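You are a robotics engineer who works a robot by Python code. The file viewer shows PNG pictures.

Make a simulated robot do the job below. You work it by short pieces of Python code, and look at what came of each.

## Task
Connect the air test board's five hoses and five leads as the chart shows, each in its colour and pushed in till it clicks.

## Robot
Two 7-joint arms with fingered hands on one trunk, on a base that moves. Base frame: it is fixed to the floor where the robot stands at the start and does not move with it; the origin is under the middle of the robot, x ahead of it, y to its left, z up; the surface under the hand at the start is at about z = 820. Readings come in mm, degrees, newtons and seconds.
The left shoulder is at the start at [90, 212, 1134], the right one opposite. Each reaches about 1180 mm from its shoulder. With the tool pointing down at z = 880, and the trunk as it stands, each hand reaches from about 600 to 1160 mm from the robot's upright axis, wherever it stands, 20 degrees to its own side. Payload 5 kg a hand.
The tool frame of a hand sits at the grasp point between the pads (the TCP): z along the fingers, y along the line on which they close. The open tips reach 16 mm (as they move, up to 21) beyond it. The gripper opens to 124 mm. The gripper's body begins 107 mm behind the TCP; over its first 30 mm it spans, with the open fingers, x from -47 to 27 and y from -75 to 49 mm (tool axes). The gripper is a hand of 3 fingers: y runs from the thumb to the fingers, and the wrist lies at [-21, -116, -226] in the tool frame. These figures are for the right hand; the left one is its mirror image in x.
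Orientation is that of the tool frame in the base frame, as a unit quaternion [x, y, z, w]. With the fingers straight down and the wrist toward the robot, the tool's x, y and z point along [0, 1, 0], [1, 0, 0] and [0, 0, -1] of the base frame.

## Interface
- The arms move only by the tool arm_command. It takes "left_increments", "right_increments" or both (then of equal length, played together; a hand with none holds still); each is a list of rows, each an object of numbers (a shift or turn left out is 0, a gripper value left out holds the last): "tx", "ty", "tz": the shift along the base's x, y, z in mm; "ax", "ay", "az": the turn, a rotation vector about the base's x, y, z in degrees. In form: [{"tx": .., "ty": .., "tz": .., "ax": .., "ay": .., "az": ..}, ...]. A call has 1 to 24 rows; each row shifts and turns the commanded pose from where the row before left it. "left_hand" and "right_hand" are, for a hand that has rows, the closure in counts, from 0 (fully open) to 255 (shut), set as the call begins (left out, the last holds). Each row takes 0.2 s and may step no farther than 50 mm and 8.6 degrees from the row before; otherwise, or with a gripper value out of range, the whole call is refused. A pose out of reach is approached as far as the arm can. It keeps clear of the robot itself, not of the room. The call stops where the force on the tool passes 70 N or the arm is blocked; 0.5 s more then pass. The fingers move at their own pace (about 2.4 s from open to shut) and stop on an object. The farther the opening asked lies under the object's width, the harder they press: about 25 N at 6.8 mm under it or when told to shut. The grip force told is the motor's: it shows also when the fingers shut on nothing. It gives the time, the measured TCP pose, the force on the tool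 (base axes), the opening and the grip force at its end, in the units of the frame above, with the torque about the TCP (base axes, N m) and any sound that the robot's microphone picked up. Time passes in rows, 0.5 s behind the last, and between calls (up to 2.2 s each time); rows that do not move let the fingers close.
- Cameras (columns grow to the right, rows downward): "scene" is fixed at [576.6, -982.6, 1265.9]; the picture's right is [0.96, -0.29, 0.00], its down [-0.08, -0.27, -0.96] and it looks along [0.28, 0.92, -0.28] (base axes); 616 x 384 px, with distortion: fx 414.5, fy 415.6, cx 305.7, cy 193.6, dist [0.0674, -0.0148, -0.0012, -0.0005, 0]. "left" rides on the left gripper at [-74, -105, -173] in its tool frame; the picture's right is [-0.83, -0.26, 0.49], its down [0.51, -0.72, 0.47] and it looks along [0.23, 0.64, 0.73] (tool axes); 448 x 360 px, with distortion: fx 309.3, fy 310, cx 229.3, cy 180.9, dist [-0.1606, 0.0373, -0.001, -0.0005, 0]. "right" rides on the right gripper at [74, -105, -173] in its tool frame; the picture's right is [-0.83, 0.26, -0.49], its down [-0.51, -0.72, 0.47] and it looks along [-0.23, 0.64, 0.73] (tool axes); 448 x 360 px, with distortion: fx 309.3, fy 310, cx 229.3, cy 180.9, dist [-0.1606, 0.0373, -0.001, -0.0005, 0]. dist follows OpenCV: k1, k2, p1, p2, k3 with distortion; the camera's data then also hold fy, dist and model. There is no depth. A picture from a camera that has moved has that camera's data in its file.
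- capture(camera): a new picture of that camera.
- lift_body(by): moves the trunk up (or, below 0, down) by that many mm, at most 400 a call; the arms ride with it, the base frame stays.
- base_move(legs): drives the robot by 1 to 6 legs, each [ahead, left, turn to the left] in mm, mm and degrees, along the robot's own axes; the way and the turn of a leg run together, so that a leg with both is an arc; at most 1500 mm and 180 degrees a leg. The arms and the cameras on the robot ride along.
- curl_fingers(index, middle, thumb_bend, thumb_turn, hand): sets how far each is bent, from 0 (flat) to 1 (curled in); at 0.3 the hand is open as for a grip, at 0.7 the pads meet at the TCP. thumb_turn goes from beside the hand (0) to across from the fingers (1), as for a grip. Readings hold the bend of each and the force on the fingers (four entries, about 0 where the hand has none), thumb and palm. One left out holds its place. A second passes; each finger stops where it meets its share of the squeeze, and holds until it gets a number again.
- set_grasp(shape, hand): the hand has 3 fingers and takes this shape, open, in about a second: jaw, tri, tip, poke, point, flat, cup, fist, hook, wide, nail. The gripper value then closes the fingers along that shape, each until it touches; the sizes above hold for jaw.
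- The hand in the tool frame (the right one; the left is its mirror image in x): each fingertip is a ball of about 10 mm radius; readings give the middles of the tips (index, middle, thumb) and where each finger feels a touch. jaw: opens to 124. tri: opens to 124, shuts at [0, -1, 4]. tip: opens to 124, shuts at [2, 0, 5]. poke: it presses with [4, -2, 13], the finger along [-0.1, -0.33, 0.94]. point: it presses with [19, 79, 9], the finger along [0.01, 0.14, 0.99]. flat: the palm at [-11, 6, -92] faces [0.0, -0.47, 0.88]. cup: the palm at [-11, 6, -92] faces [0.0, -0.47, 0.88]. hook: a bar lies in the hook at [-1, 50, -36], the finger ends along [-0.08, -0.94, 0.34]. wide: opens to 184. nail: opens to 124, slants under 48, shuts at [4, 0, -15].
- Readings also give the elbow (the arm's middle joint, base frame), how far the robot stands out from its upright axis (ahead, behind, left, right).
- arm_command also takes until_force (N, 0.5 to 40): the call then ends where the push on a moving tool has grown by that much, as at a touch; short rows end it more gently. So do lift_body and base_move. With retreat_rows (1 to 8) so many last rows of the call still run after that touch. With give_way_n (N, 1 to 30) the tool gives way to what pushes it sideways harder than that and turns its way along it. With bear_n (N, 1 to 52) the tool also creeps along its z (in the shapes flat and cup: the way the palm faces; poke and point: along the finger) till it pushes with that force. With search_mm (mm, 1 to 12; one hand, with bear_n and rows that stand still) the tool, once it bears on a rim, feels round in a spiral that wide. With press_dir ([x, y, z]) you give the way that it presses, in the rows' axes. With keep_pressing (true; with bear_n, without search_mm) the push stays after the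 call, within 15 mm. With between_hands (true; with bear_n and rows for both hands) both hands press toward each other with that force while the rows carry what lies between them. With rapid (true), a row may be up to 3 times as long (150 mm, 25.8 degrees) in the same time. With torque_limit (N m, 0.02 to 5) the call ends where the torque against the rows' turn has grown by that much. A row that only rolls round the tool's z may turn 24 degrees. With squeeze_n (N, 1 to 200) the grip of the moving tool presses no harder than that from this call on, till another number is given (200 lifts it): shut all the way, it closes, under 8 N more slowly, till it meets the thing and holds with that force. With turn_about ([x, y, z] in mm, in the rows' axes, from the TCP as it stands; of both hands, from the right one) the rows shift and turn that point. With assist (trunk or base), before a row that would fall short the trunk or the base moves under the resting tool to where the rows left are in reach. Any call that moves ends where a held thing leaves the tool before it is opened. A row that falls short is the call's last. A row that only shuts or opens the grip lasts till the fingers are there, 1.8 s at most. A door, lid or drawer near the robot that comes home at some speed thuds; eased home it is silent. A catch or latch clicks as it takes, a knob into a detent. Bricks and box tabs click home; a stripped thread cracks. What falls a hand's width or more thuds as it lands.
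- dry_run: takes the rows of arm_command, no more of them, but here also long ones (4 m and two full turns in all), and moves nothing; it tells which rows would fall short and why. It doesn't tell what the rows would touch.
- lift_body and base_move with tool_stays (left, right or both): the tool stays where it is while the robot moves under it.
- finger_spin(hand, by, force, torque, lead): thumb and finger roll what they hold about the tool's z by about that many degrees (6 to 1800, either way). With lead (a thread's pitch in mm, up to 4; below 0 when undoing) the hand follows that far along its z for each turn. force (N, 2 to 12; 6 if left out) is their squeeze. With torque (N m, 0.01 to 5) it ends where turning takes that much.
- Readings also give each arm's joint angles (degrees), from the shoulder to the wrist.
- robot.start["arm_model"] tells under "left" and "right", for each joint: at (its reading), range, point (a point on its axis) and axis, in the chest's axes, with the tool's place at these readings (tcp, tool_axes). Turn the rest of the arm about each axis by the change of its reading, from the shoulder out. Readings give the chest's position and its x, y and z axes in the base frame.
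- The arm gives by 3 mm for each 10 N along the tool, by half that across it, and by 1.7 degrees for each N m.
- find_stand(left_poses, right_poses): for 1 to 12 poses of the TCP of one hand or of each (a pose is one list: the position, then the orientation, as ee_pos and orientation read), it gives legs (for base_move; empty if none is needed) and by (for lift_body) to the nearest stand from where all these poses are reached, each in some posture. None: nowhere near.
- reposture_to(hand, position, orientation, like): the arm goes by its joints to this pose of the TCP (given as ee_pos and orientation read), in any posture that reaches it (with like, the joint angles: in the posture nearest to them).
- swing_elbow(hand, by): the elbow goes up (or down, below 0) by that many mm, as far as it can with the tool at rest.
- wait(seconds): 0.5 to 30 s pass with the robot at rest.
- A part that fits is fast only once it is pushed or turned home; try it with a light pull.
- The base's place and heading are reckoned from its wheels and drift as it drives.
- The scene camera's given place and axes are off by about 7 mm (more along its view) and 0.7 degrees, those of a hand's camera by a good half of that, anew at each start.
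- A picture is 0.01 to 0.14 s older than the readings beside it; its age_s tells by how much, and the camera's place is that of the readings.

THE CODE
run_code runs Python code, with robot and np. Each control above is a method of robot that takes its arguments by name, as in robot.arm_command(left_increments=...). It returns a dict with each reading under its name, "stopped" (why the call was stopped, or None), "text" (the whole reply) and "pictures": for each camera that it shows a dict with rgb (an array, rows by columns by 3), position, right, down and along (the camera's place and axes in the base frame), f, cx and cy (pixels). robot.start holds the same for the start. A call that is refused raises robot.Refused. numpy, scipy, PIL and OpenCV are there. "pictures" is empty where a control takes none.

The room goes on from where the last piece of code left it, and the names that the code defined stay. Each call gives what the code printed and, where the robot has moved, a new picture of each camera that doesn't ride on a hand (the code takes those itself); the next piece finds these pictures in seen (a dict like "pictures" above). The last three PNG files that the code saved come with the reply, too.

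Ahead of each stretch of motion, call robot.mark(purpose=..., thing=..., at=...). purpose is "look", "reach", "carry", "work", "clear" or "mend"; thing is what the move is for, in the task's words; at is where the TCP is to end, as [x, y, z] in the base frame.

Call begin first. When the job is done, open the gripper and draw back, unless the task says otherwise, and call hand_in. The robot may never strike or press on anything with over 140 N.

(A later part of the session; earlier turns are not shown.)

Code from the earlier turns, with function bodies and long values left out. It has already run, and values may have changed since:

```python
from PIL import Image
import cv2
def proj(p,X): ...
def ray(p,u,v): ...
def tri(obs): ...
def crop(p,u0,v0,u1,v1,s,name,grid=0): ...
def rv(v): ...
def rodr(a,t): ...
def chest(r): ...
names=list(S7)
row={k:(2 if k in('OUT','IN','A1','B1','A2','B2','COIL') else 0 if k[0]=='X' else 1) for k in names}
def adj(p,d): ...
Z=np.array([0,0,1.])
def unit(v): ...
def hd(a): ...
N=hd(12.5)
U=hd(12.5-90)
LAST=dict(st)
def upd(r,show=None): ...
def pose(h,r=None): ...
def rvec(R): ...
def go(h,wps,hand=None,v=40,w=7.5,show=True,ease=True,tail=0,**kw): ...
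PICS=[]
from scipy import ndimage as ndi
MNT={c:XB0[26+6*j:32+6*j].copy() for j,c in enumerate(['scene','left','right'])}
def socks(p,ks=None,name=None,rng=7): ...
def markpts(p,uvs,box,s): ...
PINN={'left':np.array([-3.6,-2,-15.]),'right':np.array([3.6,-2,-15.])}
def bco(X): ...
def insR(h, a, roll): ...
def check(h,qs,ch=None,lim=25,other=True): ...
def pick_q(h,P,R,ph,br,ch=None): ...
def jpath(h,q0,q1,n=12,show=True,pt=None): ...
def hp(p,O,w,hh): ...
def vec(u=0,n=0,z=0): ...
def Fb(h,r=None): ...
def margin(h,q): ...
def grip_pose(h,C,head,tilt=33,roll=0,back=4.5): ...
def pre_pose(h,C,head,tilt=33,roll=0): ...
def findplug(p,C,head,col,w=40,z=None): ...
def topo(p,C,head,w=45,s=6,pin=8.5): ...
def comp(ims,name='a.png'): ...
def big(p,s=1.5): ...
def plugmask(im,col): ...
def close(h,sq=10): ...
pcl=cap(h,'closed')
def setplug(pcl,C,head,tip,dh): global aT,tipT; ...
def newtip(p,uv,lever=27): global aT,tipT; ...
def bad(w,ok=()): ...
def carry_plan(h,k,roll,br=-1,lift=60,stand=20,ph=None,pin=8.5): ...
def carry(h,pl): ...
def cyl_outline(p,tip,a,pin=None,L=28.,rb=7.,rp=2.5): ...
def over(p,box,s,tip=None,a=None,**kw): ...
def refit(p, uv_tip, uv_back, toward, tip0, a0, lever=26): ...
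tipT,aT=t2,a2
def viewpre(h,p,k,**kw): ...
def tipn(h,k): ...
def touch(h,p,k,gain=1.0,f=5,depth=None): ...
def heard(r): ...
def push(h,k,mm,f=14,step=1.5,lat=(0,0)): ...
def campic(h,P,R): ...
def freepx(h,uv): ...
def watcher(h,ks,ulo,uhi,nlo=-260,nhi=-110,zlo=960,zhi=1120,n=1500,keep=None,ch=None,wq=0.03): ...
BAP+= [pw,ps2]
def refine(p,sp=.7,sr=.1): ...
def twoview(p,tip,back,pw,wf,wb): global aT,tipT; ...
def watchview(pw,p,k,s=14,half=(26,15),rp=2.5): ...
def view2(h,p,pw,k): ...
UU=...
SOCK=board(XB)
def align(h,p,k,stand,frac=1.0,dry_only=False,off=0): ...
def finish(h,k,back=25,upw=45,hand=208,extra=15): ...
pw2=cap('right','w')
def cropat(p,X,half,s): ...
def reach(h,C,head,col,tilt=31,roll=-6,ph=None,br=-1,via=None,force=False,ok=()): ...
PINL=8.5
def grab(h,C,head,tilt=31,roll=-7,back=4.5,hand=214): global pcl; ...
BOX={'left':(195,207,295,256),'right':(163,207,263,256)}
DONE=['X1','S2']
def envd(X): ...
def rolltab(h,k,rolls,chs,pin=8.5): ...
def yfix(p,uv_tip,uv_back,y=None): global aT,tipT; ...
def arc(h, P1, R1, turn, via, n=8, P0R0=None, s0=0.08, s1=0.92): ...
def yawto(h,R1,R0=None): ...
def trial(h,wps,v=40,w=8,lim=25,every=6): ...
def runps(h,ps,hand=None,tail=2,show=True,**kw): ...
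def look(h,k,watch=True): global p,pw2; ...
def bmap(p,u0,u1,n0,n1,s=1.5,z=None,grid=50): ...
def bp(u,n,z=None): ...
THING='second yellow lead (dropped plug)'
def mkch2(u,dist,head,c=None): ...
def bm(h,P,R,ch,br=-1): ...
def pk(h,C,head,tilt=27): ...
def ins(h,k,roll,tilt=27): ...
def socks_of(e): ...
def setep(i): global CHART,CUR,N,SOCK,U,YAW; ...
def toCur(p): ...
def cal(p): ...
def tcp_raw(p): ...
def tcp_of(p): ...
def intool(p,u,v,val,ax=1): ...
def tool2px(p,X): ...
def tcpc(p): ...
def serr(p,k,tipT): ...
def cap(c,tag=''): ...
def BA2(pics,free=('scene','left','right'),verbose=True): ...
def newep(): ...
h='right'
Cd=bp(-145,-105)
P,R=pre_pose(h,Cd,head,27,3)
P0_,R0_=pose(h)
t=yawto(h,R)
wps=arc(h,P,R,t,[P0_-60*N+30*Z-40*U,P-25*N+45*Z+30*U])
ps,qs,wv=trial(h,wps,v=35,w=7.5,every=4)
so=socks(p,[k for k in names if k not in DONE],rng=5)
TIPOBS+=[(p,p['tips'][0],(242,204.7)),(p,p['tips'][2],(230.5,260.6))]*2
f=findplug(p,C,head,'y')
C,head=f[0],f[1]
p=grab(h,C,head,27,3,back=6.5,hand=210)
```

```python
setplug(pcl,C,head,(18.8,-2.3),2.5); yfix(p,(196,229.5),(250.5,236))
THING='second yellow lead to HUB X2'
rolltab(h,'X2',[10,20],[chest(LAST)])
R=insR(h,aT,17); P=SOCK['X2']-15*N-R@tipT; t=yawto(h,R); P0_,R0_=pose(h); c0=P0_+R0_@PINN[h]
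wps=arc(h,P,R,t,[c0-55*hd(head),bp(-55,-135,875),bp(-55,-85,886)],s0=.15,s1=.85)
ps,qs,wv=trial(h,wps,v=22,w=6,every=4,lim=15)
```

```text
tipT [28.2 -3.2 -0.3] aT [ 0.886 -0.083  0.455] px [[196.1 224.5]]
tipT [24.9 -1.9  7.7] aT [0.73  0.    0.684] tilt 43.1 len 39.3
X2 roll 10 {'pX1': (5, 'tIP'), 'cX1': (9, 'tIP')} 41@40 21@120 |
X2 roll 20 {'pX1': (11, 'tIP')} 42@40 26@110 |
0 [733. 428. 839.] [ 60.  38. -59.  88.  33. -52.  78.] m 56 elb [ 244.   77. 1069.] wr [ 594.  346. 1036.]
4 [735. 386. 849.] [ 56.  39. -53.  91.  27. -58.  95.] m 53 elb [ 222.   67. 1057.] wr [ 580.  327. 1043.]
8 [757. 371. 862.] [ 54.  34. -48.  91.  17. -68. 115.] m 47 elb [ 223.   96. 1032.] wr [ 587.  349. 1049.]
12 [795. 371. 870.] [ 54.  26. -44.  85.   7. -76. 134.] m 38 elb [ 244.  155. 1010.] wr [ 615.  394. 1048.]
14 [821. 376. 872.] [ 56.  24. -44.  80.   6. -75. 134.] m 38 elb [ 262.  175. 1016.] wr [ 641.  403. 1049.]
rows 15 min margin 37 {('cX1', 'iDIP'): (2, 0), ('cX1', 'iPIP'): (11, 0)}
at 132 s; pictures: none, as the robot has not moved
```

```python
setplug(pcl,C,head,(18.8,-2.3),2.5); newtip(p,(196,228.5))
R=insR(h,aT,17); P=SOCK['X2']-15*N-R@tipT; t=yawto(h,R)
wps=arc(h,P,R,t,[c0-55*hd(head),bp(-55,-135,875),bp(-55,-85,886)],s0=.15,s1=.85)
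ps,qs,wv=trial(h,wps,v=22,w=6,every=0,lim=10)
robot.mark(purpose='carry',thing=THING,at=list(map(float,P+24*N)))
r=runps(h,ps,tail=3)
def sceneview(p,k,s=22,half=(15,8),sc=None,enh=False):
    sc=sc or cap('scene'); P,R=tcpc(p); pc=cal(sc); T=P+R@tipT; a=R@aT; u,v=proj(pc,[T-(PINL+2)*a])[0].round().astype(int); box=(u-half[0],v-half[1],u+half[0],v+half[1])
    im=np.array(Image.fromarray(sc['rgb']).crop(box).resize((2*half[0]*s,2*half[1]*s),Image.BICUBIC)); im=(255*(im/255.)**0.65).astype(np.uint8)
    e1=unit(np.cross(a,Z)); e2=np.cross(a,e1); th=np.linspace(0,2*np.pi,16); ring=lambda c,r,e1=e1,e2=e2: c+r*(np.cos(th)[:,None]*e1+np.sin(th)[:,None]*e2)
    for pts,col in((ring(T-PINL*a,7),(255,0,255)),(ring(T-(PINL+28)*a,7),(255,0,255)),([T],(255,0,255)),(ring(SOCK[k],10.3,U,Z),(0,255,0)),([SOCK[k]],(0,255,0))):
        for u,v in proj(pc,pts): cv2.circle(im,(int((u-box[0]+.5)*s),int((v-box[1]+.5)*s)),2,col,-1)
    return im
def look(h,k,watch=False):
    global p,pw2
    p=cap(h,k+' pre'); so=socks(p,[n for n in names if n not in DONE and abs(UU[n]-UU[k])<130 and row[n]>=row[k] and row[n]<=row[k]+1],rng=4); refine(p); print('socks',list(so),p['dd'].round(1))
    show(h,k,watch)
def show(h,k,watch=False):
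    global pw2
    o='right' if h=='left' else 'left'; wd=110 if PINL<10 else 125
    box=(198,205,198+wd,255) if h=='left' else (262-wd,205,262,255)
    a=over(p,box,8,rp=2.5 if PINL<10 else 3.5); u,v=proj(cal(p),[SOCK[k]])[0]; cv2.drawMarker(a,(int((u-box[0]+.5)*8),int((v-box[1]+.5)*8)),(0,255,0),cv2.MARKER_CROSS,12,1)
    if watch:
        pw2=cap(o,'w'); so=socks(pw2,[n for n in names if n not in DONE and n!=k],rng=4); refine(pw2); b=watchview(pw2,p,k,s=11,half=(28,16)); l=np.vstack([big(p,1),big(pw2,1)])
    else: b=sceneview(p,k); l=big(p,1)
    W_=max(a.shape[1],b.shape[1]); comp([l,np.vstack([np.pad(x,((0,0),(0,W_-x.shape[1]),(0,0))) for x in(a,b)])])
    P,R=tcp_of(p); print('err u,n,z',serr(p,k,tipT).round(1),'axis',((R@aT)@np.c_[U,N,Z]).round(2),'tip px',tool2px(p,tipT).round(1))
look(h,'X2')
```

```text
tipT [28.2 -3.2 -0.3] aT [ 0.886 -0.083  0.455] px [[196.1 224.5]]
rows 16 min margin 25 {('cX1', 'iDIP'): (2, 0)}
t 135.7 stop None P [822.0, 375.3, 871.5] F [0.0, 0.2, -0.1] M [0.01, -0.04, 0.0] open 6.1 grip 11.8
   q [64.6, 20.3, -47.1, 71.3, 15.4, -88.6, 131.1] elb [313.8, 204.7, 1055.8] tips [[6.2, 12.2, -14.4], [-13.0, -2.7, -71.6], [1.9, -15.6, -15.9]] ff [9.9, 0.0, 0.0, 0.0, 9.4, 0.0]
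    ["right joints allow a turn about the tool's z of: [80.0, -360.0]"]
socks ['X2', 'X3', 'X4'] [-0.9 -0.3 -0.3 -0.   0.  -0. ]
err u,n,z [  2.6 -14.9   1.4] axis [-0.  1.  0.] tip px [[196.  228.5]]
at 136 s; pictures: scene, a.png
```

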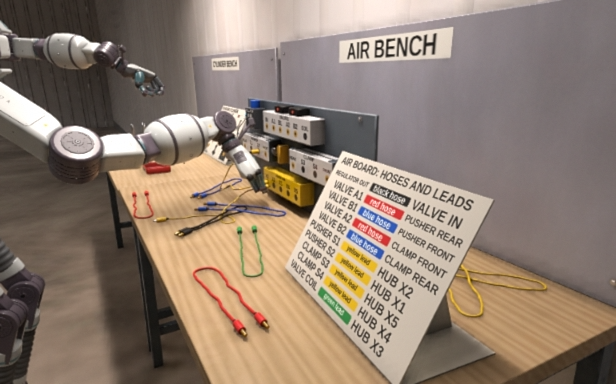

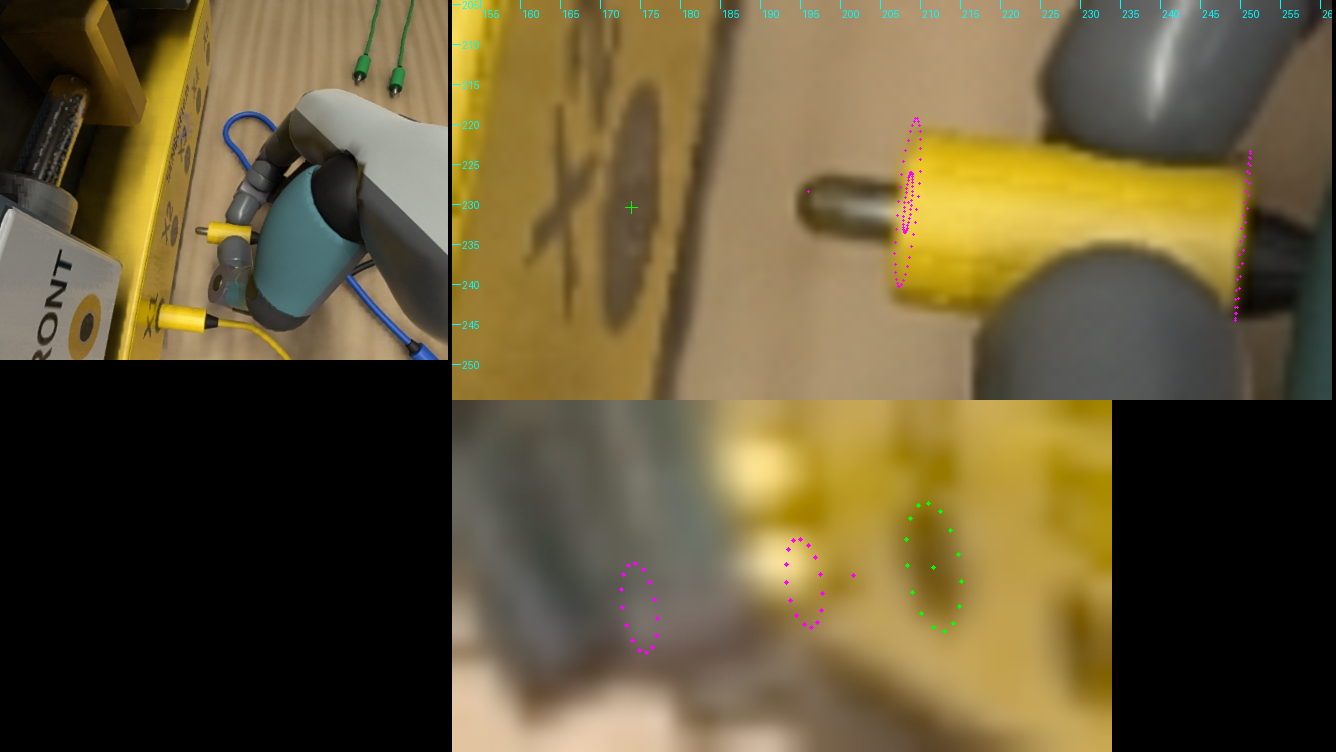

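```python
sc=PICS[-1]; assert sc['cam']=='scene'
def glint(sc,uv,r=2):
    g=cv2.resize(sc['rgb'].astype(np.float32).mean(2),None,fx=8,fy=8,interpolation=cv2.INTER_CUBIC); u,v=(np.array(uv)+.5)*8-.5; u=int(u);v=int(v); w=g[v-8*r:v+8*r,u-8*r:u+8*r]
    y,x=np.unravel_index(ndi.gaussian_filter(w,2).argmax(),w.shape); return np.array([(u-8*r+x+.5)/8-.5,(v-8*r+y+.5)/8-.5])
newtip(p,(194.8,229.6)); P,R=tcpc(p); pc=cal(sc)
for nm,F,a in(('X1',SOCK['X1'],N),('held',P+R@(tipT-PINL*aT),R@aT)):
    uv=proj(pc,[F-3*a,F-13*a]); g=glint(sc,uv[0]+[0,-1]); vax=uv[0,1]+(g[0]-uv[0,0])*(uv[1,1]-uv[0,1])/(uv[1,0]-uv[0,0]); print(nm,uv[0].round(2),g.round(2),'glint above axis px',round(vax-g[1],2))
print(serr(p,'X2',tipT))
```

```text
X1 [266.18 181.74] [265.44 180.56] glint above axis px 1.29
held [267.15 185.83] [266.44 184.81] glint above axis px 1.13
[  1.93827266 -13.13365809   1.48710338]
at 136 s; pictures: none, as the robot has not moved
```

```python
def deeper(p,mm):
    global tipT
    P,R=tcp_of(p); o=R.T@(adj(toCur(p),MNT[p['cam']])['position']-P); tipT=tipT+unit(tipT-o)*mm
deeper(p,1.3); r=touch(h,p,'X2',1.0)
p=cap(h,'X2 touch'); show(h,'X2')
```

```text
touch stopped in row 10 (r [-1.3  3.2 -2.2] [ 1.8 -2.8 -2.7] grip 25.6 []
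err u,n,z [ 1.5  4.6 -2.2] axis [-0.02  1.    0.01] tip px [[193.2 229.1]]
at 140 s; pictures: scene, a.png
```

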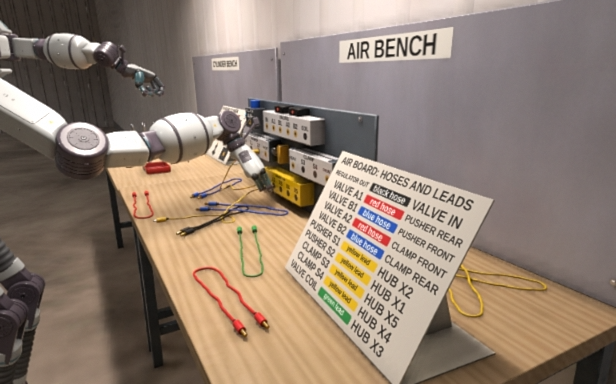

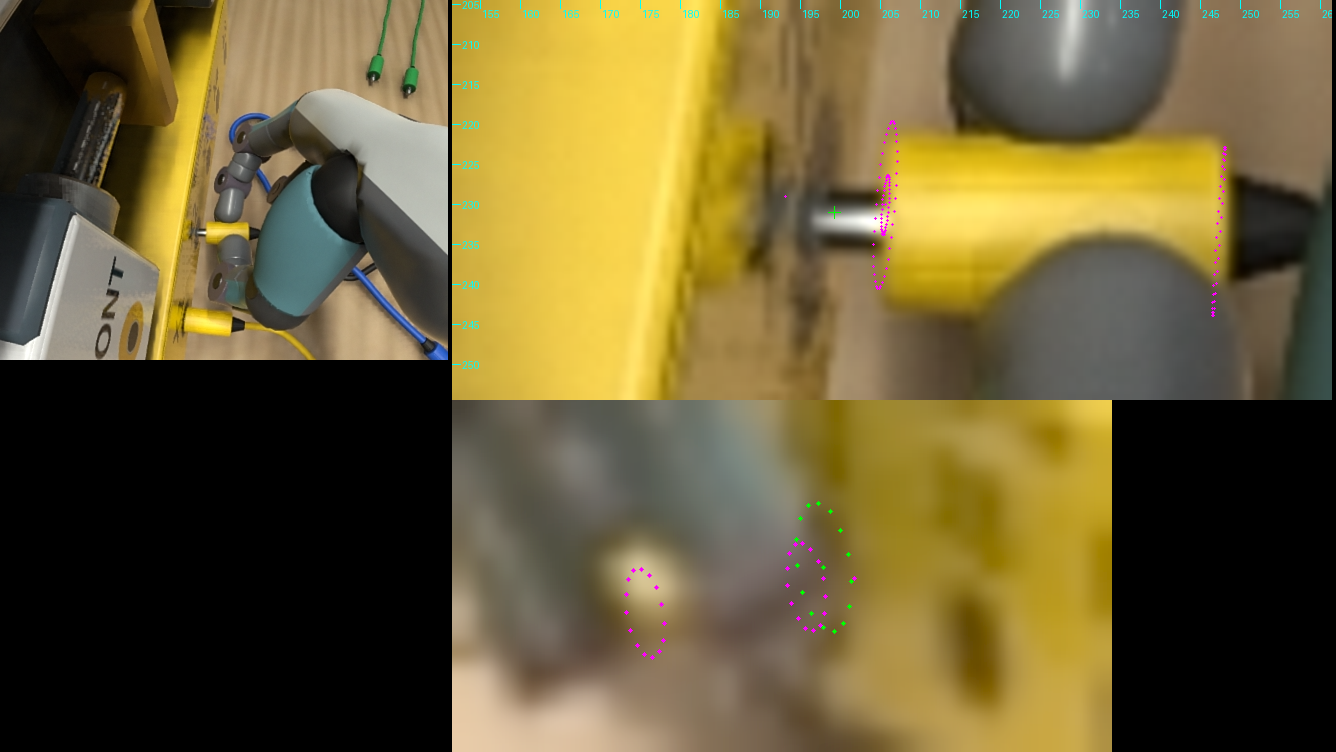

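```python
print(LAST['right_fingertips'],LAST['right_finger forces'],LAST['right_opening'],LAST['right_moment'])
def retip(p,tipT,uv):
    P,R=tcp_of(p); pc=adj(toCur(p),MNT[p['cam']]); o=R.T@(pc['position']-P); d=R.T@ray(pc,*uv); return o+d*((tipT-o)@d)
r=push(h,'X2',9,f=14,lat=(0,-1)); print(LAST['right_fingertips'],LAST['right_finger forces'])
p=cap(h,'X2 push'); comp([big(p,1),crop(p,170,190,280,260,7,'tmp.jpg',10)])
```

```text
[[8.6, 11.6, -14.0], [-13.0, -2.7, -71.6], [2.7, -15.0, -15.8]] [22.8, 0.1, 0.1, 0.0, 18.9, 0.0] 5.7 [-0.04, 0.03, -0.06]
push stopped in row 6 (ri [-2.1  5.9 -1.1] [-2.4 -2.7  2.1] grip 25.2 []
[[6.9, 12.2, -13.4], [-12.8, -1.6, -70.6], [2.5, -14.8, -17.0]] [21.6, 0.0, 0.0, 0.0, 23.4, 0.0]
at 141 s; pictures: scene, a.png
```

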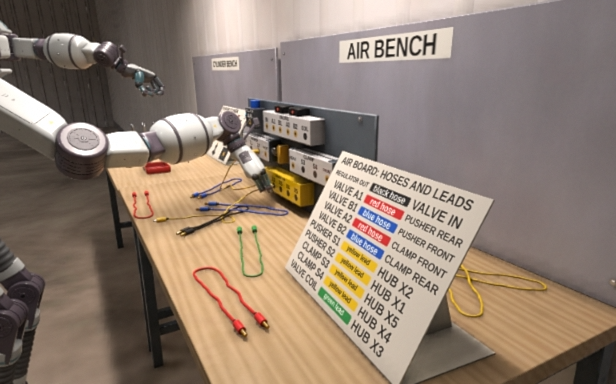

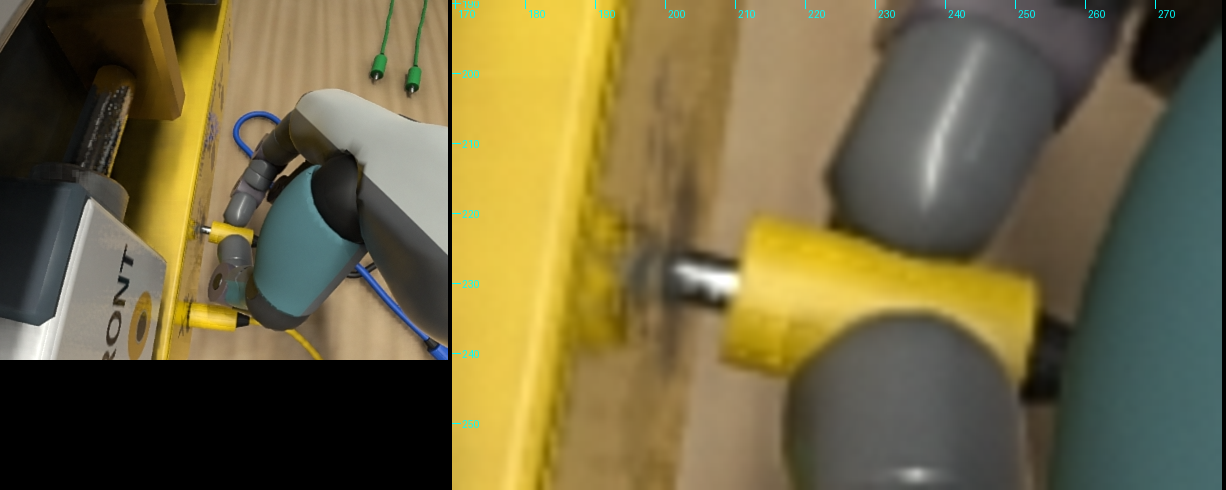

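```python
r=upd(robot.arm_command(right_increments=[vec(1.5,0.3,0.3)]*2+[{'tx':0.}],squeeze_n=20)); print(tipn(h,'X2'),Fb(h))
pa=cap(h,'X2 str'); a=crop(pa,180,200,270,255,7,'tmp.jpg',10)
r=push(h,'X2',10,f=14,step=1.25); print(LAST['right_fingertips'],LAST['right_finger forces'])
p=cap(h,'X2 push'); comp([a,crop(p,180,200,270,255,7,'tmp.jpg',10)])
```

```text
[ 0.4  6.  -1.9] [-5.5 -8.6 -1. ]
push None [-0.3 16.8  0.9] [-3.2 -6.7  1.1] grip 19.9 []
[[10.1, 10.4, -15.4], [-12.8, -1.6, -70.6], [4.5, -16.8, -16.4]] [16.1, 0.0, 0.0, 0.1, 18.9, 0.0]
at 144 s; pictures: scene, a.png
```

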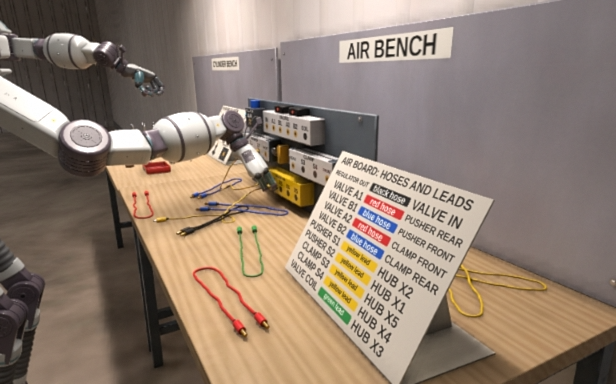

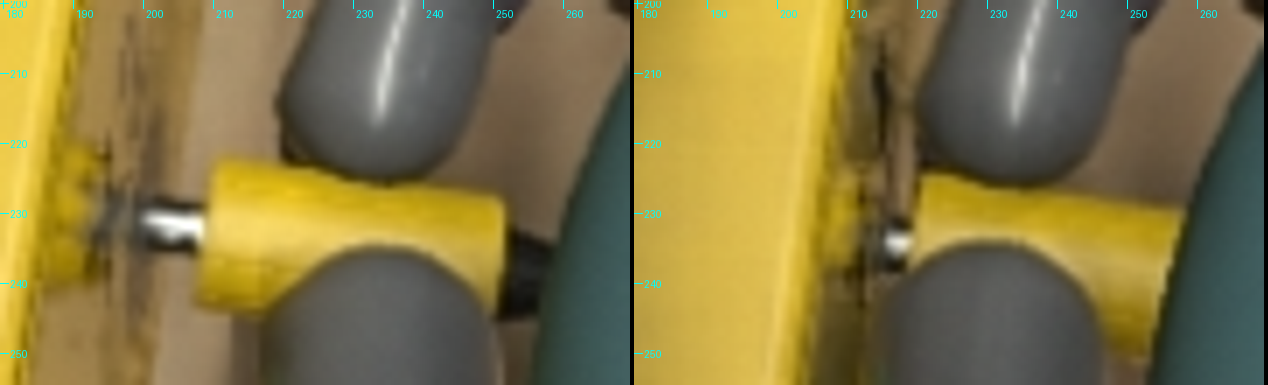

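```python
robot.mark(purpose='work',thing=THING,at=list(map(float,pose(h)[0]-18*N)))
r=upd(robot.arm_command(right_increments=[vec(-.6,-1.5,0.2)]*2+[{'tx':0.}])); print(tipn(h,'X2'),Fb(h))
pa=cap(h,'X2 relax'); a=crop(pa,180,200,270,255,6,'tmp.jpg',10)
r=upd(robot.arm_command(right_increments=[{'tx':0.}]*3,right_hand=220)); print(tipn(h,'X2'),Fb(h),r['right_opening'])
pb=cap(h,'X2 open'); comp([a,crop(pb,180,200,270,255,6,'tmp.jpg',10)])
```

```text
[-0.6 16.5  1.1] [-1.5  0.7  0.9]
[-0.1 14.9 -0.2] [-0.  -0.1  0. ] 17.4
at 147 s; pictures: scene, a.png
```

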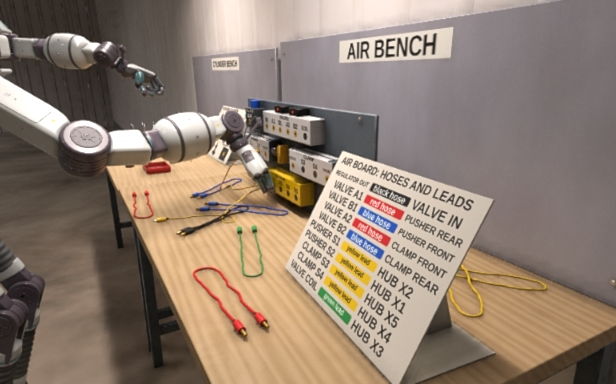

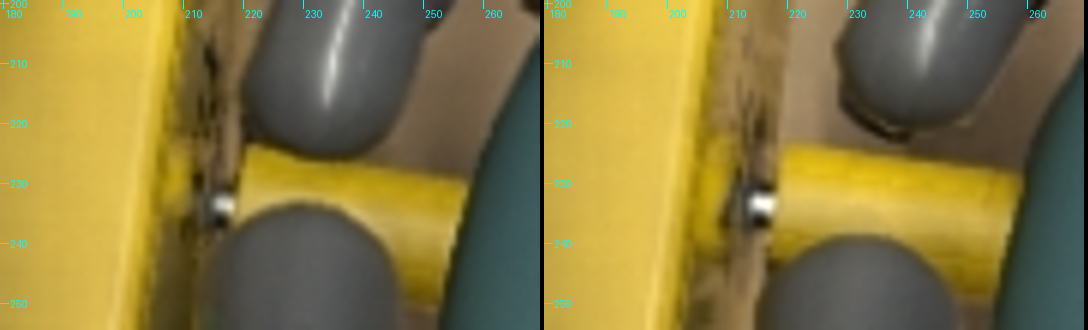

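```python
P,R=pose(h); dn=unit(R[:,2]-N*(R[:,2]@N)); d=-27*N+2.0*dn
r=upd(robot.arm_command(right_increments=[dict(tx=float(d[0]/3),ty=float(d[1]/3),tz=float(d[2]/3))]*3))
r=upd(robot.arm_command(right_increments=[{'tx':0.}]*4,right_hand=255,squeeze_n=12)); print(tipn(h,'X2'),Fb(h),r['right_opening'],r['right_grip_force'])
pa=cap(h,'X2 boot'); a=crop(pa,165,200,270,255,6,'tmp.jpg',10)
r=push(h,'X2',13,f=14,step=1.3); print(LAST['right_fingertips'],LAST['right_finger forces'],r['right_opening'])
p=cap(h,'X2 push'); comp([a,crop(p,165,200,270,255,6,'tmp.jpg',10)])
```

```text
[ -1.  -12.6  -1.4] [0.1 0.4 0.3] 0.0 12.6
push stopped in row 7 (ri [  0.6 -10.6  -1.8] [-0.5 -5.3  0.4] grip 11.9 []
[[6.9, 8.4, -14.0], [-13.0, -2.5, -70.8], [-0.6, -12.0, -15.9]] [11.2, 0.0, 0.0, 0.1, 11.4, 0.0] 0.0
at 152 s; pictures: scene, a.png
```

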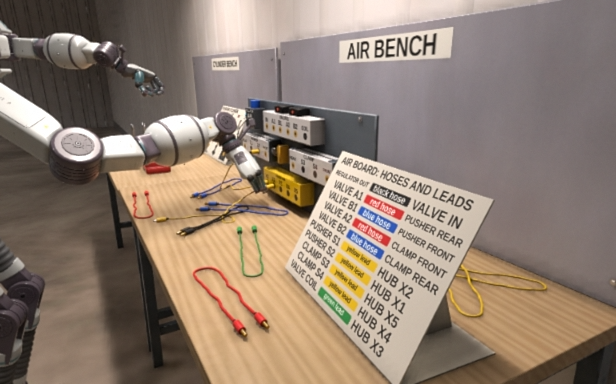

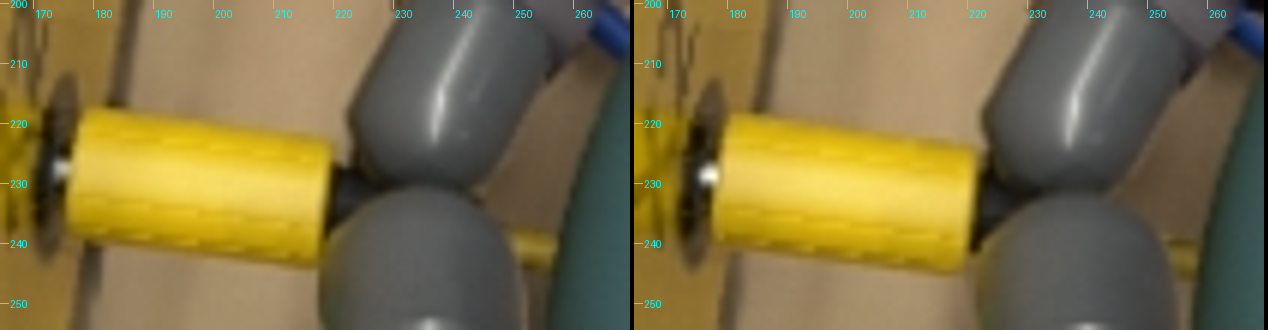

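```python
r=upd(robot.arm_command(right_increments=[vec(0,1.25,0)]*6+[{'tx':0.}]*3,squeeze_n=20)); print(tipn(h,'X2'),Fb(h),heard(r),r['right_finger forces'],r['right_moment'])
p=cap(h,'X2 push'); comp([big(p,1),crop(p,165,200,270,255,7,'tmp.jpg',10)])
```

```text
[ 1.1 -8.7 -2.4] [  0.3 -22.3  -0.5] ['heard: snap'] [27.0, 0.1, 0.0, 0.0, 17.6, 0.1] [0.06, -0.17, -0.01]
at 154 s; pictures: scene, a.png
```

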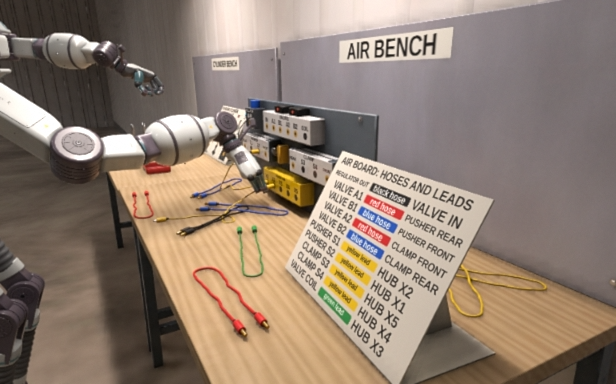

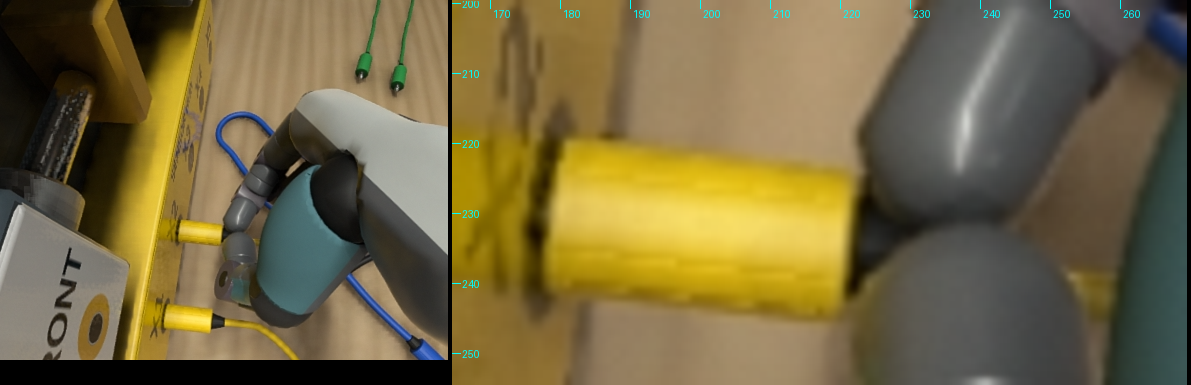

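```python
def leave(h,back=25,upw=45,hand=210,extra=15,relax=0):
    P,R=pose(h); robot.mark(purpose='clear',thing=THING,at=list(map(float,P-upw*R[:,2]-back*N+extra*Z)))
    r=upd(robot.arm_command(**{h+'_increments':[vec(0,-relax/2,0)]*2+[{'tx':0.}]*0})) if relax else None
    r=upd(robot.arm_command(**{h+'_increments':[{'tx':0.}]*2,h+'_hand':hand}))
    up=-R[:,2]; P,R=pose(h)
    return go(h,[(P+12*up-5*N,R),(P+upw*up-back*N+extra*Z,R)],v=25)
leave(h,relax=8,back=15); DONE.append('X2')
p=cap(h,'off'); sc=cap('scene')
comp([big(p,1.2),bmap(sc,-350,200,-460,-60,1.3)])
```

```text
t 156.8 stop None P [788.5, 359.9, 922.6] F [0.4, 0.4, 0.6] M [-0.01, 0.02, 0.02] open 22.6 grip 0.0
   q [63.0, 23.8, -43.9, 81.8, 15.8, -96.2, 130.5] elb [296.8, 173.2, 1053.2] tips [[5.9, 21.0, -14.2], [-13.0, -4.4, -57.0], [2.8, -22.3, -16.3]] ff [0.0, 0.0, 0.0, 0.0, 0.0, 0.0]
    ["right joints allow a turn about the tool's z of: [70.0, -360.0]"]
at 157 s; pictures: scene, a.png
```

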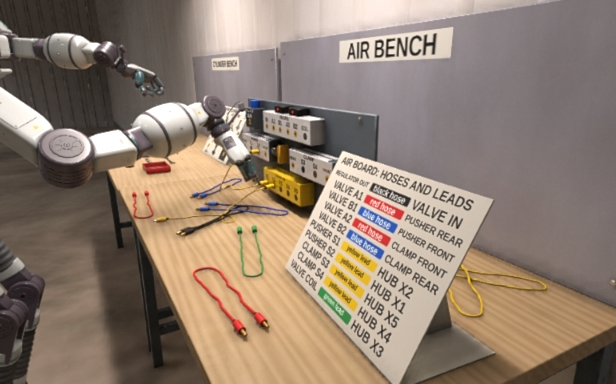

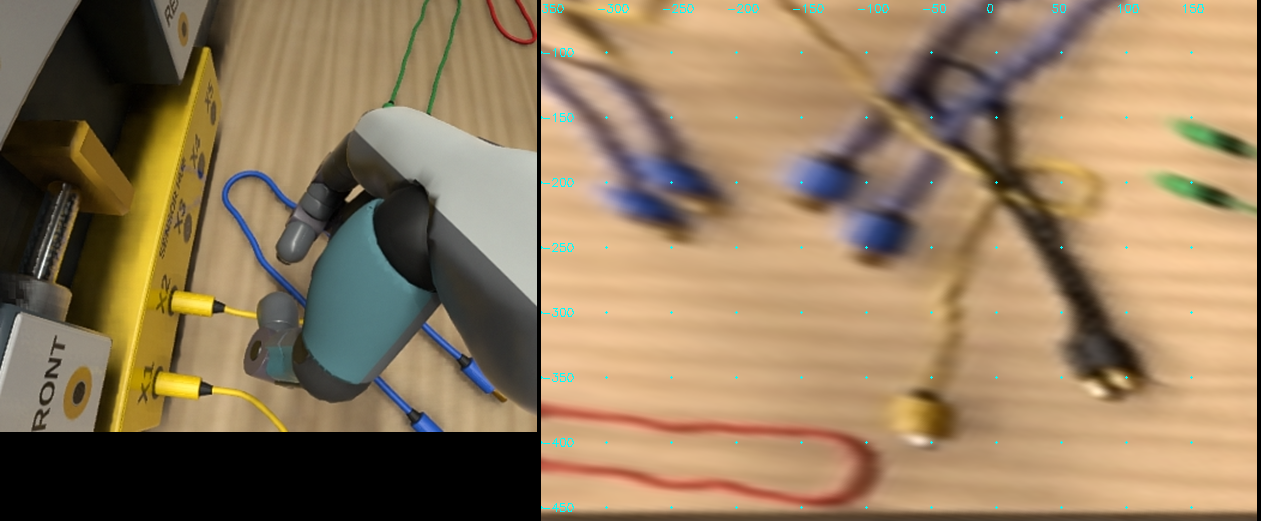

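```python
def approach(h,C,head,col,tilt=27,roll=3,way=0,via=None,hand=None,zmid=50,run=True,v=45,w=8.3):
    global p
    P,R=pre_pose(h,C,head,tilt,roll); P0_,R0_=pose(h); t=yawto(h,R)
    if way>0 and t<0: t+=360
    if way<0 and t>0: t-=360
    c0=P0_+R0_@PINN[h]; c1=P+R@PINN[h]
    via=via if via is not None else [c0-70*N+10*Z,c1+zmid*Z]
    ps,qs,wv=trial(h,arc(h,P,R,t,via,s0=.1,s1=.95),v=v,w=w,every=7,lim=22); print('turn',round(t))
    if bad(wv) or min(margin(h,q) for q in qs)<3 or not run: print('NOT RUN'); return C,head
    robot.mark(purpose='reach',thing=THING,at=list(map(float,grip_pose(h,C,head,tilt,roll)[0])))
    r=runps(h,ps,hand=hand,tail=2); p=cap(h,'pre'); f=findplug(p,C,head,col); print(f)
    if f: C,head=f[0],f[1]; print('board',bco(C).round(1))
    comp([big(p,1.3),topo(p,C,head,w=58,s=4,pin=PINL)]); return C,head
THING='second yellow lead, other plug'
C,head=approach(h,bp(-52,-382),177,'y',way=1)
```

```text
0 [765. 354. 925.] [ 61.  26. -43.  87.  16. -98. 131.] m 17 elb [ 283.  158. 1046.] wr [ 639.  404. 1141.]
7 [675. 333. 924.] [ 55.  47. -45. 101.  42. -68.  83.] m 43 elb [ 189.   11. 1087.] wr [ 551.  263. 1135.]
14 [584. 309. 909.] [ 56.  55. -48.  95.  87. -59.   7.] m 49 elb [ 162.  -32. 1127.] wr [ 561.  160. 1114.]
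21 [533. 294. 880.] [ 63.  45. -53.  78. 103. -91. -51.] m 24 elb [ 229.   26. 1110.] wr [ 644.  178. 1077.]
22 [530. 293. 871.] [ 63.  44. -53.  77. 103. -92. -54.] m 23 elb [ 232.   30. 1108.] wr [ 646.  182. 1068.]
rows 23 min margin 17 {}
turn 174
t 162.0 stop None P [530.5, 295.5, 870.6] F [0.7, 0.4, -0.1] M [0.0, -0.01, -0.01] open 22.6 grip 0.1
   q [61.6, 43.7, -50.8, 77.5, 101.2, -92.6, -53.3] elb [226.2, 34.9, 1101.2] tips [[5.9, 21.0, -14.2], [-13.0, -4.4, -57.0], [2.8, -22.3, -16.3]] ff [0.0, 0.1, 0.0, 0.0, 0.0, 0.0]
    ["right joints allow a turn about the tool's z of: [230.0, -110.0]"]
(array([488.4550115 , 300.47746503, 828.        ]), np.float64(191.35243481512157), np.float64(31.40714577455715), np.float64(17.911342063556834))
board [[ -57.7 -379.7  828. ]]
at 162 s; pictures: scene, a.png
```

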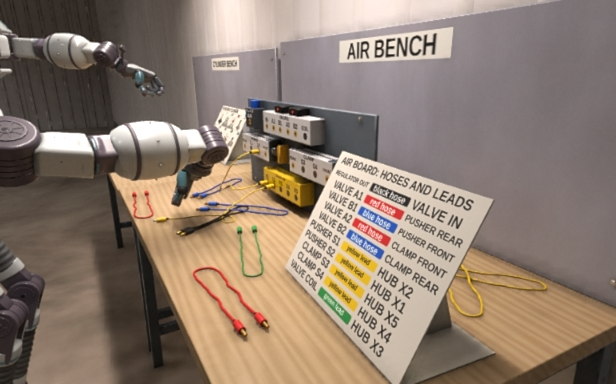

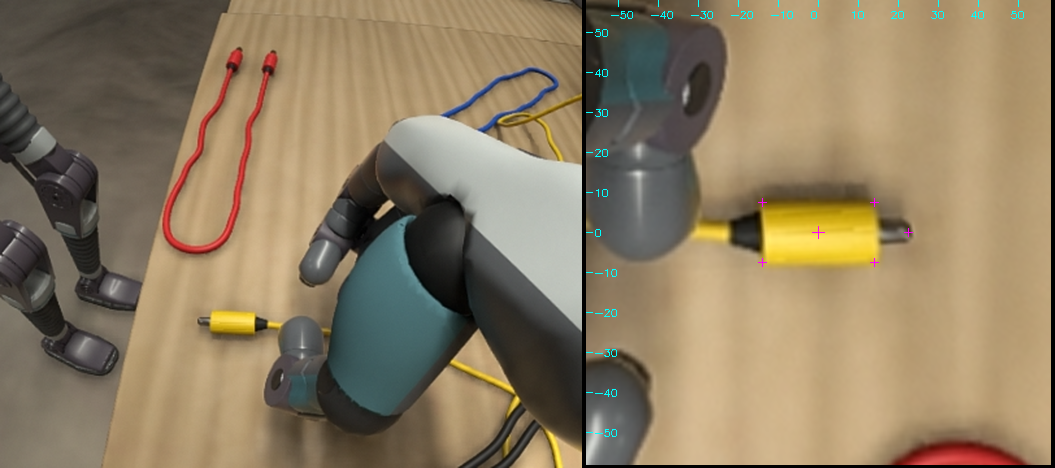

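```python
def descend(h,C,head,tilt,roll,back=4.5,hand=212,yaw=3.5):
    sg=1 if h=='left' else -1
    G,R=grip_pose(h,C,head+sg*yaw,tilt,roll,back)
    robot.mark(purpose='reach',thing=THING,at=list(map(float,G)))
    r=go(h,[(G+24*Z-5*hd(head),R),(G+5*Z,R)],hand=hand,v=22,w=6,show=False)
    r=upd(robot.arm_command(**{h+'_increments':[{'tx':0.}]*4},bear_n=5,press_dir=[0,0,-1])); print('down: above aim',(pose(h)[0]-G).round(1),'F',r[h+'_force'],'ff',r[h+'_finger forces'],'q',r[h+'_joint angles'],r['stopped'])
    return G
def grab(h,C,head,tilt=27,roll=3,back=6.5,hand=212,lift=(4,7,8,8),maxdz=4.0):
    global pcl
    G=descend(h,C,head,tilt,roll,back,hand); dz=pose(h)[0][2]-G[2]; pd=cap(h,'down')
    if dz>maxdz: print('too high, not closed'); comp([topo(pd,C,head,w=45,s=7,pin=PINL),big(pd,1.3)]); return None
    r=upd(robot.arm_command(**{h+'_increments':[{'tx':0.}]*5,h+'_hand':255},bear_n=6,press_dir=[0,0,-1],squeeze_n=12)); print('closed: dz',round(pose(h)[0][2]-G[2],1),'open',r[h+'_opening'],'grip',r[h+'_grip_force'])
    pcl=cap(h,'closed'); a=topo(pcl,C,head,w=35,s=7,pin=PINL)
    robot.mark(purpose='carry',thing=THING,at=list(map(float,pose(h)[0]+90*Z)))
    r=upd(robot.arm_command(**{h+'_increments':[{'tz':float(t)} for t in lift]},squeeze_n=25)); print('lifted: open',r[h+'_opening'],'grip',r[h+'_grip_force'],r['stopped'])
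    p=cap(h,'lifted'); comp([a,np.vstack([crop(pcl,*BOX[h],5,'tmp.jpg',10),crop(p,*BOX[h],5,'tmp.jpg',10)])]); return p
p=grab(h,C,head,26,3,back=7)
```

```text
down: above aim [ 0.4 -1.2 -0.8] F [-0.5, 0.2, 3.3] ff [3.5, 0.1, 0.0, 0.1, 0.0, 0.0] q [59.0, 42.7, -54.6, 78.4, 98.7, -93.6, -62.5] None
closed: dz -1.7 open 9.8 grip 12.1
lifted: open 6.5 grip 11.2 None
at 168 s; pictures: scene, a.png
```

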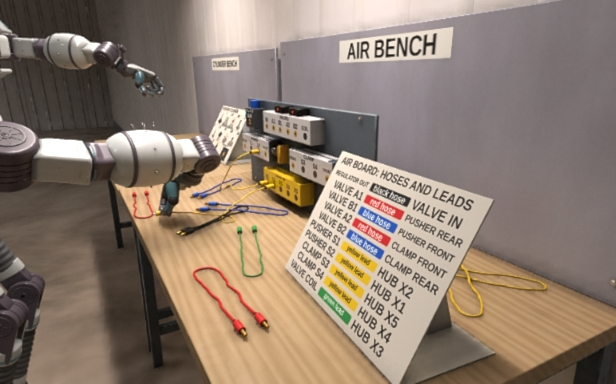

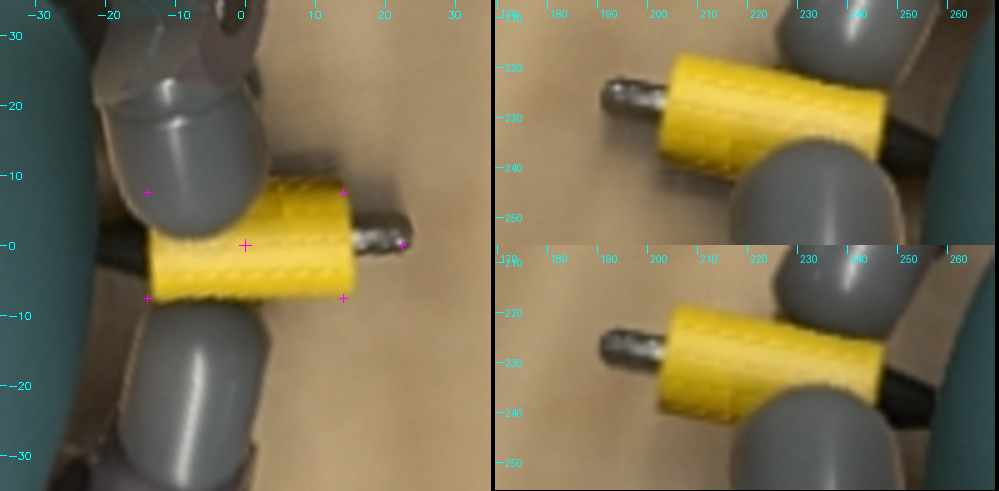

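```python
from scipy.interpolate import PchipInterpolator, CubicSpline
def route(h,pts,P1,R1,turn):
    # pts: (u,n,z,fraction of turn) for the pinch point; smooth curve through them
    P0_,R0_=pose(h); c=np.array([P0_+R0_@PINN[h]]+[bp(*q[:3]) for q in pts]+[P1+R1@PINN[h]]); f=np.array([0]+[q[3] for q in pts]+[1.])
    s=np.r_[0,np.cumsum(np.linalg.norm(np.diff(c,axis=0),axis=1)+1.5*abs(np.diff(f)*turn))]; cs=PchipInterpolator(s,c); fs=PchipInterpolator(s,f)
    w=np.radians(rvec(R0_.T@rodr(Z,np.radians(turn)).T@R1)); out=[]
    for t in np.linspace(0,s[-1],61)[1:]:
        k=float(fs(t)); R=rodr(Z,np.radians(turn*k))@R0_@rv(w*k); out.append((cs(t)-R@PINN[h],R))
    return out
setplug(pcl,C,head,(24.0,2.0),2.3); newtip(p,(190.5,226.6),lever=30); deeper(p,1.0)
THING='second yellow lead to PUSHER S1'
rolltab(h,'S1',[0,8,15],[chest(LAST)])
R=insR(h,aT,6); P=SOCK['S1']-15*N-R@tipT; t=yawto(h,R); t=t-360 if t>0 else t; print(t)
wps=route(h,[(-110,-385,895,.2),(-230,-310,945,.42),(-335,-190,985,.58),(-300,-120,990,.85),(-255,-85,987,1.)],P,R,t)
ps,qs,wv=trial(h,wps,v=30,w=7,every=4,lim=15)
```

```text
tipT [31.3 -5.3  0.6] aT [ 0.892 -0.098  0.441] px [[190.6 225.3]]
S1 roll 0 {} 17@90 26@110 |
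S1 roll 8 {'pS2': (8, 'iPIP'), 'cS2': (12, 'iPIP')} 18@80 31@110 |
S1 roll 15 {'pS2': (1, 'iPIP'), 'cS2': (5, 'iPIP')} 19@80 34@110 |
-182.06238731934138
0 [489. 303. 843.] [ 59.  45. -53.  82. 100. -92. -57.] m 23 elb [ 211.   28. 1091.] wr [ 614.  207. 1042.]
4 [470. 342. 874.] [ 51.  52. -48.  98.  98. -73. -30.] m 42 elb [ 153.  -18. 1099.] wr [ 538.  200. 1074.]
8 [486. 417. 907.] [ 50.  53. -48. 110.  81. -58.   8.] m 34 elb [ 142.  -23. 1099.] wr [ 482.  261. 1107.]
12 [533. 519. 940.] [ 53.  43. -50. 115.  52. -63.  50.] m 29 elb [ 192.   40. 1059.] wr [ 467.  378. 1141.]
16 [597. 611. 967.] [ 58.  28. -51. 110.  33. -75.  71.] m 34 elb [ 259.  146. 1031.] wr [ 493.  496. 1169.]
20 [650. 611. 973.] [ 58.  20. -51. 105.  16. -89.  93.] m 26 elb [ 279.  210. 1017.] wr [ 506.  555. 1175.]
24 [690. 596. 975.] [  60.   12.  -50.   97.    3. -103.  111.] m 12 elb [ 297.  276. 1016.] wr [ 538.  612. 1178.]
28 [731. 559. 972.] [  63.    4.  -46.   84.   -5. -113.  126.] m 2 elb [ 317.  334. 1030.] wr [ 602.  641. 1175.]
30 [773. 563. 970.] [  66.    2.  -46.   75.   -5. -109.  126.] m 6 elb [ 334.  352. 1053.] wr [ 644.  645. 1174.]
rows 31 min margin 2 {}
at 168 s; pictures: none, as the robot has not moved
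```

```python
robot.mark(purpose='carry',thing=THING,at=list(map(float,P+24*N)))
r=runps(h,ps[:18],tail=1)
p=cap(h,'mid'); sc=cap('scene'); comp([big(p,1.0),over(p,(175,205,265,255),6),bmap(sc,-400,200,-420,0,0.9)])
q1=pick_q(h,P,R,85,-1); print(q1.round(),check(h,jpath(h,LAST[h+'_joint angles'],q1),lim=20))
```

```text
t 172.1 stop None P [614.8, 617.4, 972.8] F [-0.2, 0.1, -0.9] M [-0.01, -0.02, 0.0] open 5.0 grip 11.0
   q [58.1, 25.0, -50.8, 108.6, 28.4, -79.3, 76.7] elb [269.3, 167.1, 1025.6] tips [[6.5, 12.1, -14.4], [-12.3, -2.1, -71.6], [4.7, -15.1, -16.3]] ff [13.5, 0.1, 0.0, 0.0, 12.9, 0.0]
    ["right joints allow a turn about the tool's z of: [100.0, -230.0]"]
pinch path [[612, 615, 989], [620, 626, 980], [629, 635, 972], [638, 641, 965], [648, 644, 958], [660, 644, 953], [673, 641, 949], [687, 635, 948], [702, 626, 949], [718, 614, 952], [735, 599, 960], [752, 582, 971], [770, 563, 986]]
[ 93.  13. -90.  75.  42. -99. 156.] {}
at 172 s; pictures: scene, a.png
```

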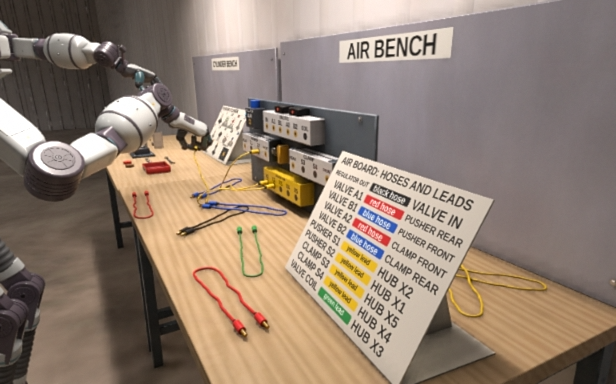

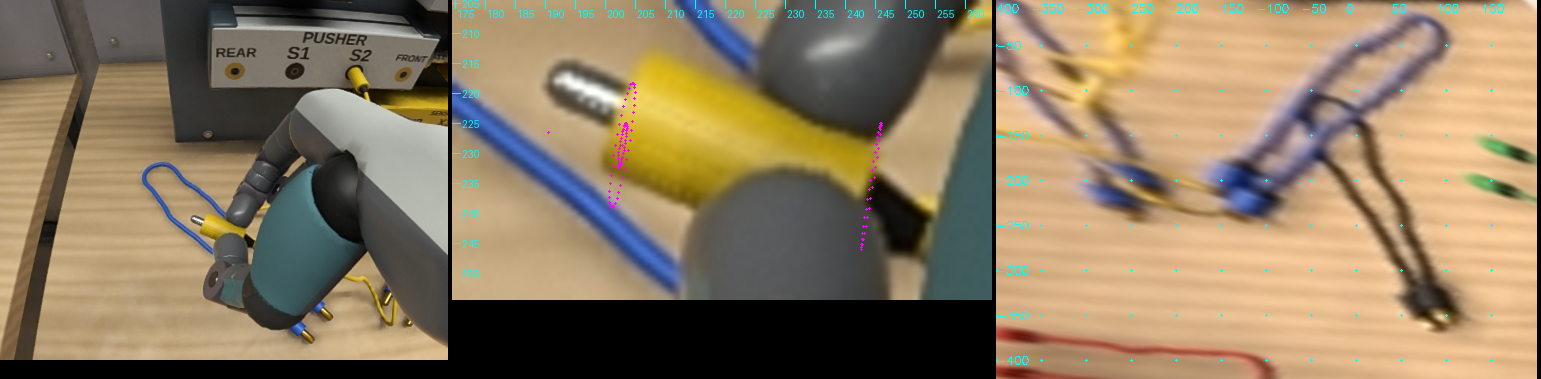

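```python
pl_=cap('left','park'); 
def s14(x,y): return ((x-631+.5)/1.4-.5,(y+.5)/1.4-.5)
for nm,a,b in(('TR',s14(1047,83),(247.5,108.5)),('BR',s14(1004,289),(224.7,163.5)),('TL',s14(769,46),(222.8,104.8))):
    X,e=tri([(cal(pl_),*a),(cal(sc),*b)]); print(nm,bco(X).round(),e)
P,R=tcp_of(p); c=tipT-30*aT
def pitched(dth,tip0=None,a0=None,lever=30):
    tip0=tipT if tip0 is None else tip0; a0=aT if a0 is None else a0; c=tip0-lever*a0; sg=-1 if h=='right' else 1
    M=rodr(np.array([0,1.,0]),np.radians(dth*sg)); return c+M@(tip0-c),M@a0
t2,a2=pitched(-22); print(t2,a2)
u,v=proj(cal(sc),[P+R@c])[0].round().astype(int)
comp([over(p,(180,203,262,252),10,t2,a2),markpts(sc,proj(cal(sc),[P+R@t2,P+R@c,P+R@tipT]),(u-16,v-14,u+16,v+14),16)])
```

```text
TR [[-810.  210. 1075.]] [array([ 0.8, -2.9]), array([-0.4,  0.9])]
BR [[-810.   72.  810.]] [array([ 0.2, -0.5]), array([-0.2,  0.1])]
TL [[-1227.   219.  1067.]] [array([ 0.2, -1.4]), array([-0.2,  0.5])]
[33.88470936 -5.47943465 -9.12422705] [ 0.98854923 -0.1215589   0.08940838]
at 172 s; pictures: a.png
```

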